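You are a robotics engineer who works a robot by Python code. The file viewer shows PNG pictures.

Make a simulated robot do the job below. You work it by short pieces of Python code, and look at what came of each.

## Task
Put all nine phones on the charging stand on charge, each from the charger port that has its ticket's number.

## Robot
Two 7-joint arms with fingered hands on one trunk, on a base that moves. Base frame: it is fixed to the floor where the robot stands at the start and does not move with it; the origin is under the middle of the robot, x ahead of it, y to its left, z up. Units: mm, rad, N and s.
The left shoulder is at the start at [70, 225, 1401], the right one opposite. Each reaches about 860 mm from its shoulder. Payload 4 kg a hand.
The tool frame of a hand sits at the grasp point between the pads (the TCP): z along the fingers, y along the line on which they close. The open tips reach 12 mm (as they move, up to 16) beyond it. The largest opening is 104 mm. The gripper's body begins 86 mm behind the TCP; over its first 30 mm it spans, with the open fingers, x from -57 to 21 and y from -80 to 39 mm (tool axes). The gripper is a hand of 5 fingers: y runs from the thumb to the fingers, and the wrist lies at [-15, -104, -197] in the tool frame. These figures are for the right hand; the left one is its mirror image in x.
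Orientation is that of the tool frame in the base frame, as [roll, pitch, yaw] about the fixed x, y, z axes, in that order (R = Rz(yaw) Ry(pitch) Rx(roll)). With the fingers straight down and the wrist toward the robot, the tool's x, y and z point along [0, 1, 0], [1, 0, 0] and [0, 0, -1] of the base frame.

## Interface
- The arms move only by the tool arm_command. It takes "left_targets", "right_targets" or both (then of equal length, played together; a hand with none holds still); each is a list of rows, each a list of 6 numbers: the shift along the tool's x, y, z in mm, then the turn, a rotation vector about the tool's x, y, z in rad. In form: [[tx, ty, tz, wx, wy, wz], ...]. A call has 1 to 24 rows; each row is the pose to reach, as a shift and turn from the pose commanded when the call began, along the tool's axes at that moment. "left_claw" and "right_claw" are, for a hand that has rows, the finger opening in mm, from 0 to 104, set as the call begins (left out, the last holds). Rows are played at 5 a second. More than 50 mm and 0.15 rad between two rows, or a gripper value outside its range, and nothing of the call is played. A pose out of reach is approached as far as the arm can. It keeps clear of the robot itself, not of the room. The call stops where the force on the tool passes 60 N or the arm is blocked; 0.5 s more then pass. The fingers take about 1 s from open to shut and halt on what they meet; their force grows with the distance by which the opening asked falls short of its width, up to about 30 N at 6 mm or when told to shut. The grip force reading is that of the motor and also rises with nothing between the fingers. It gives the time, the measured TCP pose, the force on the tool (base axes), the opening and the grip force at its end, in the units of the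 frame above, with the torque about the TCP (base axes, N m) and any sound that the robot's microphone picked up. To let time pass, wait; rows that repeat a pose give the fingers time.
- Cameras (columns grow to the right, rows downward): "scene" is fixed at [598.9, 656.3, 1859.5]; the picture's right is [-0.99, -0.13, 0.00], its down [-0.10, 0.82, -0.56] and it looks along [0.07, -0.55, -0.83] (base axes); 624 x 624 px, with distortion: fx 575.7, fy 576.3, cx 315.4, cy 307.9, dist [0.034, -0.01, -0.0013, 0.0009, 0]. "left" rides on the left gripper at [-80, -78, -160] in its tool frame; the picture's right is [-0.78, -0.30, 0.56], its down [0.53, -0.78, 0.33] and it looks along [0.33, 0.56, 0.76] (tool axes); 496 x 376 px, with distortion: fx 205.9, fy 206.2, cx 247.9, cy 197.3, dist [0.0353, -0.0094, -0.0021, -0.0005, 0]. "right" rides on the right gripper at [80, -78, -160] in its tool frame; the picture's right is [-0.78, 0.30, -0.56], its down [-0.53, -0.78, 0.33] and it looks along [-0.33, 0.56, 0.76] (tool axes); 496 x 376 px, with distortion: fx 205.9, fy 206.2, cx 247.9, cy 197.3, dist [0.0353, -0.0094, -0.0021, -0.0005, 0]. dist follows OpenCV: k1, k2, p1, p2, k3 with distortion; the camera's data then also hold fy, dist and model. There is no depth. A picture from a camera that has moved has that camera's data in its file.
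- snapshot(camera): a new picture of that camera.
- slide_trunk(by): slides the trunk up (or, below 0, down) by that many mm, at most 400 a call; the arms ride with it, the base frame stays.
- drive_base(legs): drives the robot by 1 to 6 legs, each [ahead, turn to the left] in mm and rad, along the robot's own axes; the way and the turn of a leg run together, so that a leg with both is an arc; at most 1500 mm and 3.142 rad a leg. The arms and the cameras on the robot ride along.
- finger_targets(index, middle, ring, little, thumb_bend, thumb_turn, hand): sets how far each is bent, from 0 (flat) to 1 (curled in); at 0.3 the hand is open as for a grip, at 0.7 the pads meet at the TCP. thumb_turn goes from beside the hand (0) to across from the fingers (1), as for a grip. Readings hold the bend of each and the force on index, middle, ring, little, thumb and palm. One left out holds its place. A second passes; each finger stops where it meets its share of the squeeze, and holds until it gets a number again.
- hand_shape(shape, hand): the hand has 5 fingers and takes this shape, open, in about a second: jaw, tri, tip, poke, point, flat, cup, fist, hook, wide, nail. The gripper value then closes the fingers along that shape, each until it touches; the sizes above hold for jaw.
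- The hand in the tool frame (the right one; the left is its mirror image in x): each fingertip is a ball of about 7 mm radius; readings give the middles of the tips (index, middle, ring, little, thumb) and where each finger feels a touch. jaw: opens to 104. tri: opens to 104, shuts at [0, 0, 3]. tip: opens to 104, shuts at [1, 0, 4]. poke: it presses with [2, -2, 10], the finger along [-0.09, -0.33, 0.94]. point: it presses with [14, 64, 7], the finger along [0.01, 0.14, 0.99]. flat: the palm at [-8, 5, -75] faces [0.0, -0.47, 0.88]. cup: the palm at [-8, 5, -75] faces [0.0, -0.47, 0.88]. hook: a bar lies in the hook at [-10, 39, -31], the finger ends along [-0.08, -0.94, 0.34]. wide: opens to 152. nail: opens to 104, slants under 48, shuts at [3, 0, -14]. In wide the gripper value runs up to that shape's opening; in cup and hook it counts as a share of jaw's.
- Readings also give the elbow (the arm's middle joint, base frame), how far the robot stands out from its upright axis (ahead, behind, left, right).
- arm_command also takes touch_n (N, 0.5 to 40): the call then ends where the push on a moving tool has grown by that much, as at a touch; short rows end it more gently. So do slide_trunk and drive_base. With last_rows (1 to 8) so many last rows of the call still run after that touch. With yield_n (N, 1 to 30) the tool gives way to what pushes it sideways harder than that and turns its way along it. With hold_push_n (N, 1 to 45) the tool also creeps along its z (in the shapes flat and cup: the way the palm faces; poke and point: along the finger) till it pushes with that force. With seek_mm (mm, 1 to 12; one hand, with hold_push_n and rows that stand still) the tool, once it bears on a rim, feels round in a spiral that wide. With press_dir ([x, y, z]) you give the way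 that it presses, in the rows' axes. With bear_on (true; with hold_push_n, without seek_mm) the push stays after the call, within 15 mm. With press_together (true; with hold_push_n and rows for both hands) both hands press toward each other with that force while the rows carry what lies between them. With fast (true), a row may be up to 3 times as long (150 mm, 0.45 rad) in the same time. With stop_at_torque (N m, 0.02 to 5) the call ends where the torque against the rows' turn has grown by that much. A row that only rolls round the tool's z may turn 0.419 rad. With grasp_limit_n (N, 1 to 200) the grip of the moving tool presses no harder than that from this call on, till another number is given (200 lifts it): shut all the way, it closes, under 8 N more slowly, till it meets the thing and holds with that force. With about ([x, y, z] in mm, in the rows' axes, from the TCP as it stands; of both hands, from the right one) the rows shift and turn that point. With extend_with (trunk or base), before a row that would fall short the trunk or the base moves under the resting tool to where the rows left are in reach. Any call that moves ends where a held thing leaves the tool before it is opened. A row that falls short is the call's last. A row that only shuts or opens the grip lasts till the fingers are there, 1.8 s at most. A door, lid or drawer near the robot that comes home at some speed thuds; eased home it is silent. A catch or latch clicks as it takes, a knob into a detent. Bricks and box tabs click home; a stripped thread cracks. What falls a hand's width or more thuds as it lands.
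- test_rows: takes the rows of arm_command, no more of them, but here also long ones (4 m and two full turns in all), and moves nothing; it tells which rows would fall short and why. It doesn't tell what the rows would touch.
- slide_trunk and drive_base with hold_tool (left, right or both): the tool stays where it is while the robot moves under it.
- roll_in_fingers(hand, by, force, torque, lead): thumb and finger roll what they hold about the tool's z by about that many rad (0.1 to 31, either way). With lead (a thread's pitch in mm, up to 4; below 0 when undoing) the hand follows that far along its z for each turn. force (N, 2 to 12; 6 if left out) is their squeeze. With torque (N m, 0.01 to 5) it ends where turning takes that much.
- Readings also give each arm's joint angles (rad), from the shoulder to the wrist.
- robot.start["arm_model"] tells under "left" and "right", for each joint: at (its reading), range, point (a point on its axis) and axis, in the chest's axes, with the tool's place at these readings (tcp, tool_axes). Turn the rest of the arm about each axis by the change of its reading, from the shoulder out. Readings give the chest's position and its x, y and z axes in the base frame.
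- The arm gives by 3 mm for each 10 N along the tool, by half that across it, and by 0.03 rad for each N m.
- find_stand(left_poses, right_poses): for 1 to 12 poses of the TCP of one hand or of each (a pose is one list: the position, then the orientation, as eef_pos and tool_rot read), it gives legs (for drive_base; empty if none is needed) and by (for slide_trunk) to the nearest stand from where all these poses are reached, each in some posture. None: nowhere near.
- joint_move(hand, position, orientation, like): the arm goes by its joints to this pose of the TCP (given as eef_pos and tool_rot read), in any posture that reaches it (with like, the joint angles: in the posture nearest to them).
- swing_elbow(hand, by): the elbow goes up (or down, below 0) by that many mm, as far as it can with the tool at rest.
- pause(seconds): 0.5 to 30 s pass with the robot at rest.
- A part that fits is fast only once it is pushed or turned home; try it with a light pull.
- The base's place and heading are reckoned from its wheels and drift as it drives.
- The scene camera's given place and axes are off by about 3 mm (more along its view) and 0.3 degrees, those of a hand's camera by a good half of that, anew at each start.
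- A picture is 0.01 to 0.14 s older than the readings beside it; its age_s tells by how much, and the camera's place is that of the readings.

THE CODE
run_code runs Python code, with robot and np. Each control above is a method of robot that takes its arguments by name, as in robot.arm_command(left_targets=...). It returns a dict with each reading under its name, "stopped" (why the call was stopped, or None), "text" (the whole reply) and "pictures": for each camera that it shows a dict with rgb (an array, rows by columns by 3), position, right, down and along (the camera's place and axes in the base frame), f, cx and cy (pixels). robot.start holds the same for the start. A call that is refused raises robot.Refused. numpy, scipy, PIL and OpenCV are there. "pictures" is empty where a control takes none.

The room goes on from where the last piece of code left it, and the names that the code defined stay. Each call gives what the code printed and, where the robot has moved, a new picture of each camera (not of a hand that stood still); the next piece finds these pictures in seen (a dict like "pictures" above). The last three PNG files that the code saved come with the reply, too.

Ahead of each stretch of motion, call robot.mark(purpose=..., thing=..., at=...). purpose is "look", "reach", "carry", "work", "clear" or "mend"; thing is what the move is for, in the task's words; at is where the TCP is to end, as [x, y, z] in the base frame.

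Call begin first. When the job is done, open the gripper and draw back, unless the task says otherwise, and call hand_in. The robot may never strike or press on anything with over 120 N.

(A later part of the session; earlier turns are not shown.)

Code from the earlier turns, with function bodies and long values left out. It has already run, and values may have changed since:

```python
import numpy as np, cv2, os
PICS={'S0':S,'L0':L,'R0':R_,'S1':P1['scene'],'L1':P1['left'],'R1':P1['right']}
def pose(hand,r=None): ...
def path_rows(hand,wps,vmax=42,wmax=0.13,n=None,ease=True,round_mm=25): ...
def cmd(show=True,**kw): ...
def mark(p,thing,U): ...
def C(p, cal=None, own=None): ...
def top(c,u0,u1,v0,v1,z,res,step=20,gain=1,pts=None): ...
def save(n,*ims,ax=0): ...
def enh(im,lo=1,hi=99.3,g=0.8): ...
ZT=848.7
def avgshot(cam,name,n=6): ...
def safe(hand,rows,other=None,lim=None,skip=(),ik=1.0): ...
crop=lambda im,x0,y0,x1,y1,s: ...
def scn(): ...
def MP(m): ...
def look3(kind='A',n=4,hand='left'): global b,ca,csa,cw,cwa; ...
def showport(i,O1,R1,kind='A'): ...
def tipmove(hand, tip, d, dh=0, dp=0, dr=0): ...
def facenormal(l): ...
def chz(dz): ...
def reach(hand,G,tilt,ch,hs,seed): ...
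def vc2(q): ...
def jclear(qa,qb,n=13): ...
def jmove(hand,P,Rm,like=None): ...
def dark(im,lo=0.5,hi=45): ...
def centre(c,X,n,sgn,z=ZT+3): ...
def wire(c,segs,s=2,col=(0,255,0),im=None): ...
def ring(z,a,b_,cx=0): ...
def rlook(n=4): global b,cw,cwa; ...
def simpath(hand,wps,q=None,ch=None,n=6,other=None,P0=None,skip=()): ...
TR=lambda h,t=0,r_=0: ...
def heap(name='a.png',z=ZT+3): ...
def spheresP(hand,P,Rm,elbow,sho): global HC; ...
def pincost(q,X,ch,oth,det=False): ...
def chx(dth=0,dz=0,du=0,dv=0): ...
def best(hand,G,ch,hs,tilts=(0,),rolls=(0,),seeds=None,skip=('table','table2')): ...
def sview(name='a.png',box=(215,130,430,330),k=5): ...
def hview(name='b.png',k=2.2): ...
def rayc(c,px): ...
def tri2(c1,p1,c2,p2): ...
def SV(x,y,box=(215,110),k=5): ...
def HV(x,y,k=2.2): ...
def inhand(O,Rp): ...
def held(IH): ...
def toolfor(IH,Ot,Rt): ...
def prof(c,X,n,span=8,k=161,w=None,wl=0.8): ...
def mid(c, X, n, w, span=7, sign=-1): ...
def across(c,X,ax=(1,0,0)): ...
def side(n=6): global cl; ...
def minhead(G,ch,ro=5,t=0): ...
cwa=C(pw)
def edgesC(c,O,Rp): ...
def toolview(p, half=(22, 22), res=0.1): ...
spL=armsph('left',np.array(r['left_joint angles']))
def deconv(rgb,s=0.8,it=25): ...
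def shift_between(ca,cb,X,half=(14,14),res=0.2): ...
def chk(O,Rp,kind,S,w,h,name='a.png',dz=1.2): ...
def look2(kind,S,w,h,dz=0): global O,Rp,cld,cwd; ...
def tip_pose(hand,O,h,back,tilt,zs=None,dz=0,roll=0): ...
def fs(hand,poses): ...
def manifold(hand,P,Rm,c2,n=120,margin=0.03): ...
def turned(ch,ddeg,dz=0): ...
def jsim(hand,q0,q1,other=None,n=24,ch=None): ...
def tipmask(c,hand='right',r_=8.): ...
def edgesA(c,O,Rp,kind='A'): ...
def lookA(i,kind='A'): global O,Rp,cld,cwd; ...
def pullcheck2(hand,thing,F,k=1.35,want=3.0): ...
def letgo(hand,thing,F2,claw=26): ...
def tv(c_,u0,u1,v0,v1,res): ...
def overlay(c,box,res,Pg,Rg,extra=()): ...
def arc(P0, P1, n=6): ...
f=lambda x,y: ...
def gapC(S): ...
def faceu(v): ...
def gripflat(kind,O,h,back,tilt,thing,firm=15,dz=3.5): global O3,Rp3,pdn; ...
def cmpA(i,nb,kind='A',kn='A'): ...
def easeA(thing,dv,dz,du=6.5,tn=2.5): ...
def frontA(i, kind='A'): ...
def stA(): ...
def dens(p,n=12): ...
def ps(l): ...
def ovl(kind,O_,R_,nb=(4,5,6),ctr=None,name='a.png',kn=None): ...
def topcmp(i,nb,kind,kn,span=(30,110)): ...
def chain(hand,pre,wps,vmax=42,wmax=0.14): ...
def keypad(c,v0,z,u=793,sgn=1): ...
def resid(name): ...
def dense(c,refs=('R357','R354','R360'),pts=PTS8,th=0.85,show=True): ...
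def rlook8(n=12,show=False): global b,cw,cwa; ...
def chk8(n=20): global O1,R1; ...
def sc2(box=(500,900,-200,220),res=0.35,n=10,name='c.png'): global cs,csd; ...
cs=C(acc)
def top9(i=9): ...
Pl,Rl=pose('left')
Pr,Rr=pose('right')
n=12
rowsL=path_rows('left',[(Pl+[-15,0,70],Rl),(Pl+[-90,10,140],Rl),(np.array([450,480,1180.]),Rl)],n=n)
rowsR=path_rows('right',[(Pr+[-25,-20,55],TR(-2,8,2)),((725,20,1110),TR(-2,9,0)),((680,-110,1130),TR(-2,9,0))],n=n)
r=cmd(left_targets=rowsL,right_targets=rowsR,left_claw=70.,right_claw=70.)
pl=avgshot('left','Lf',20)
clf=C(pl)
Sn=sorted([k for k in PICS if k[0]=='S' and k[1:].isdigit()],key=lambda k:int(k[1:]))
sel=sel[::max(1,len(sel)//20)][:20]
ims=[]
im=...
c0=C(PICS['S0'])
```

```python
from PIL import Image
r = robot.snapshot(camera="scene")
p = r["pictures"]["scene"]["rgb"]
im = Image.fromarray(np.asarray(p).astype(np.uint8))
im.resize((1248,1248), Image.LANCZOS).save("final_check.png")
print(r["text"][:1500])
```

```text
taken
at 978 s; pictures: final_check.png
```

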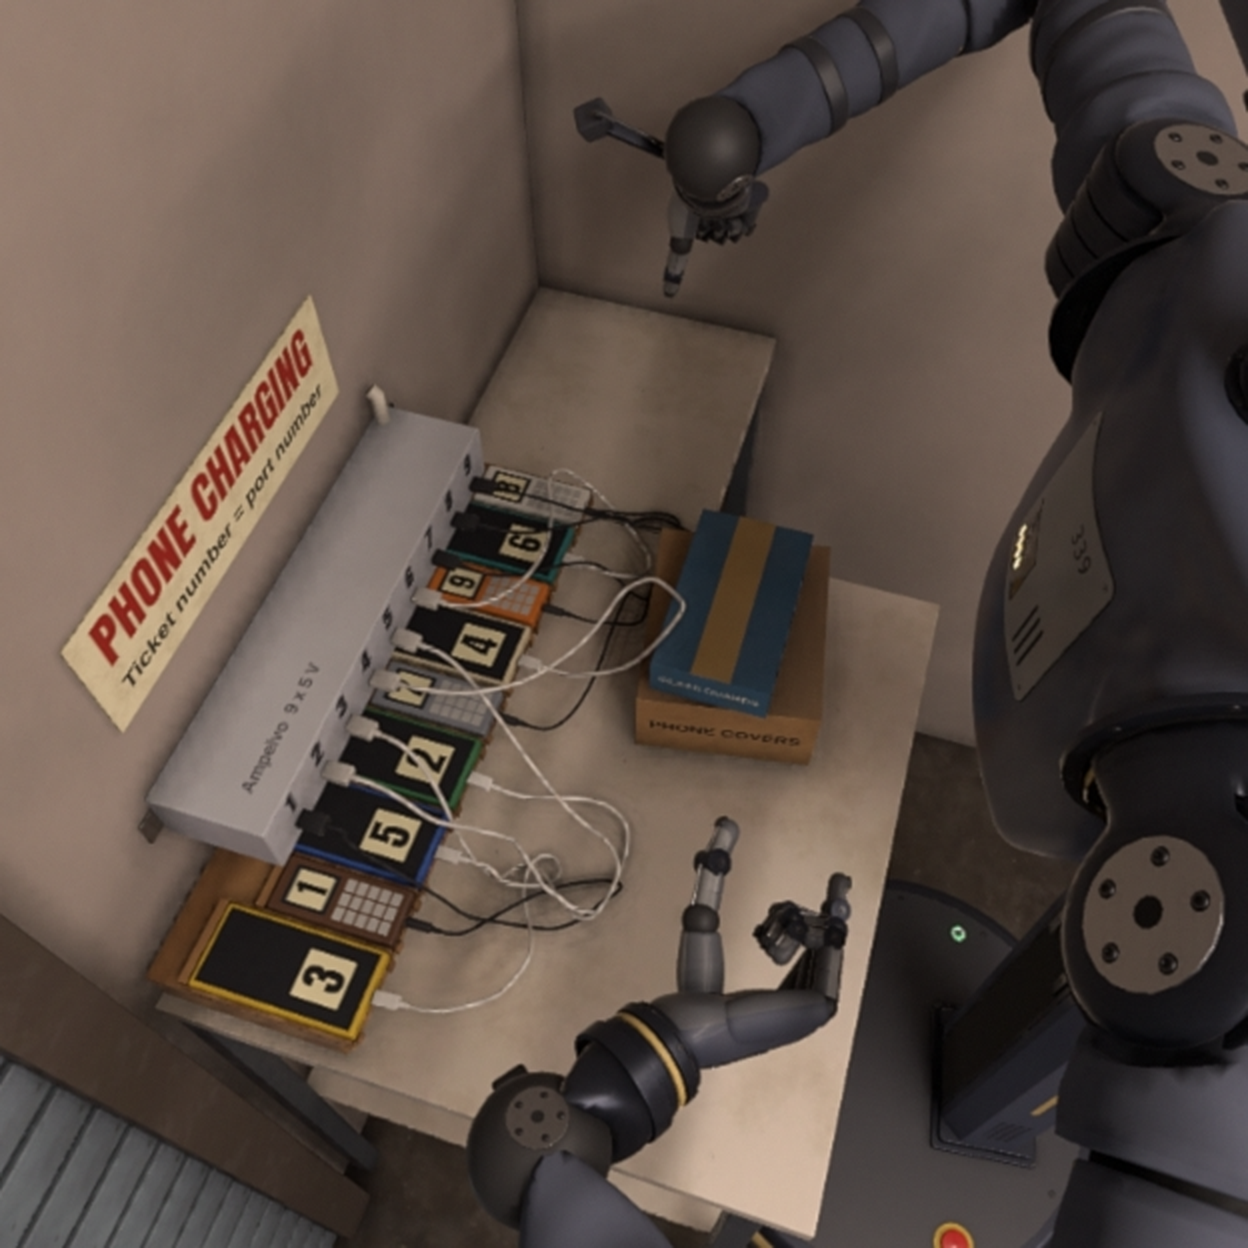

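Request:
hand_in()

```text
Handed in.
```

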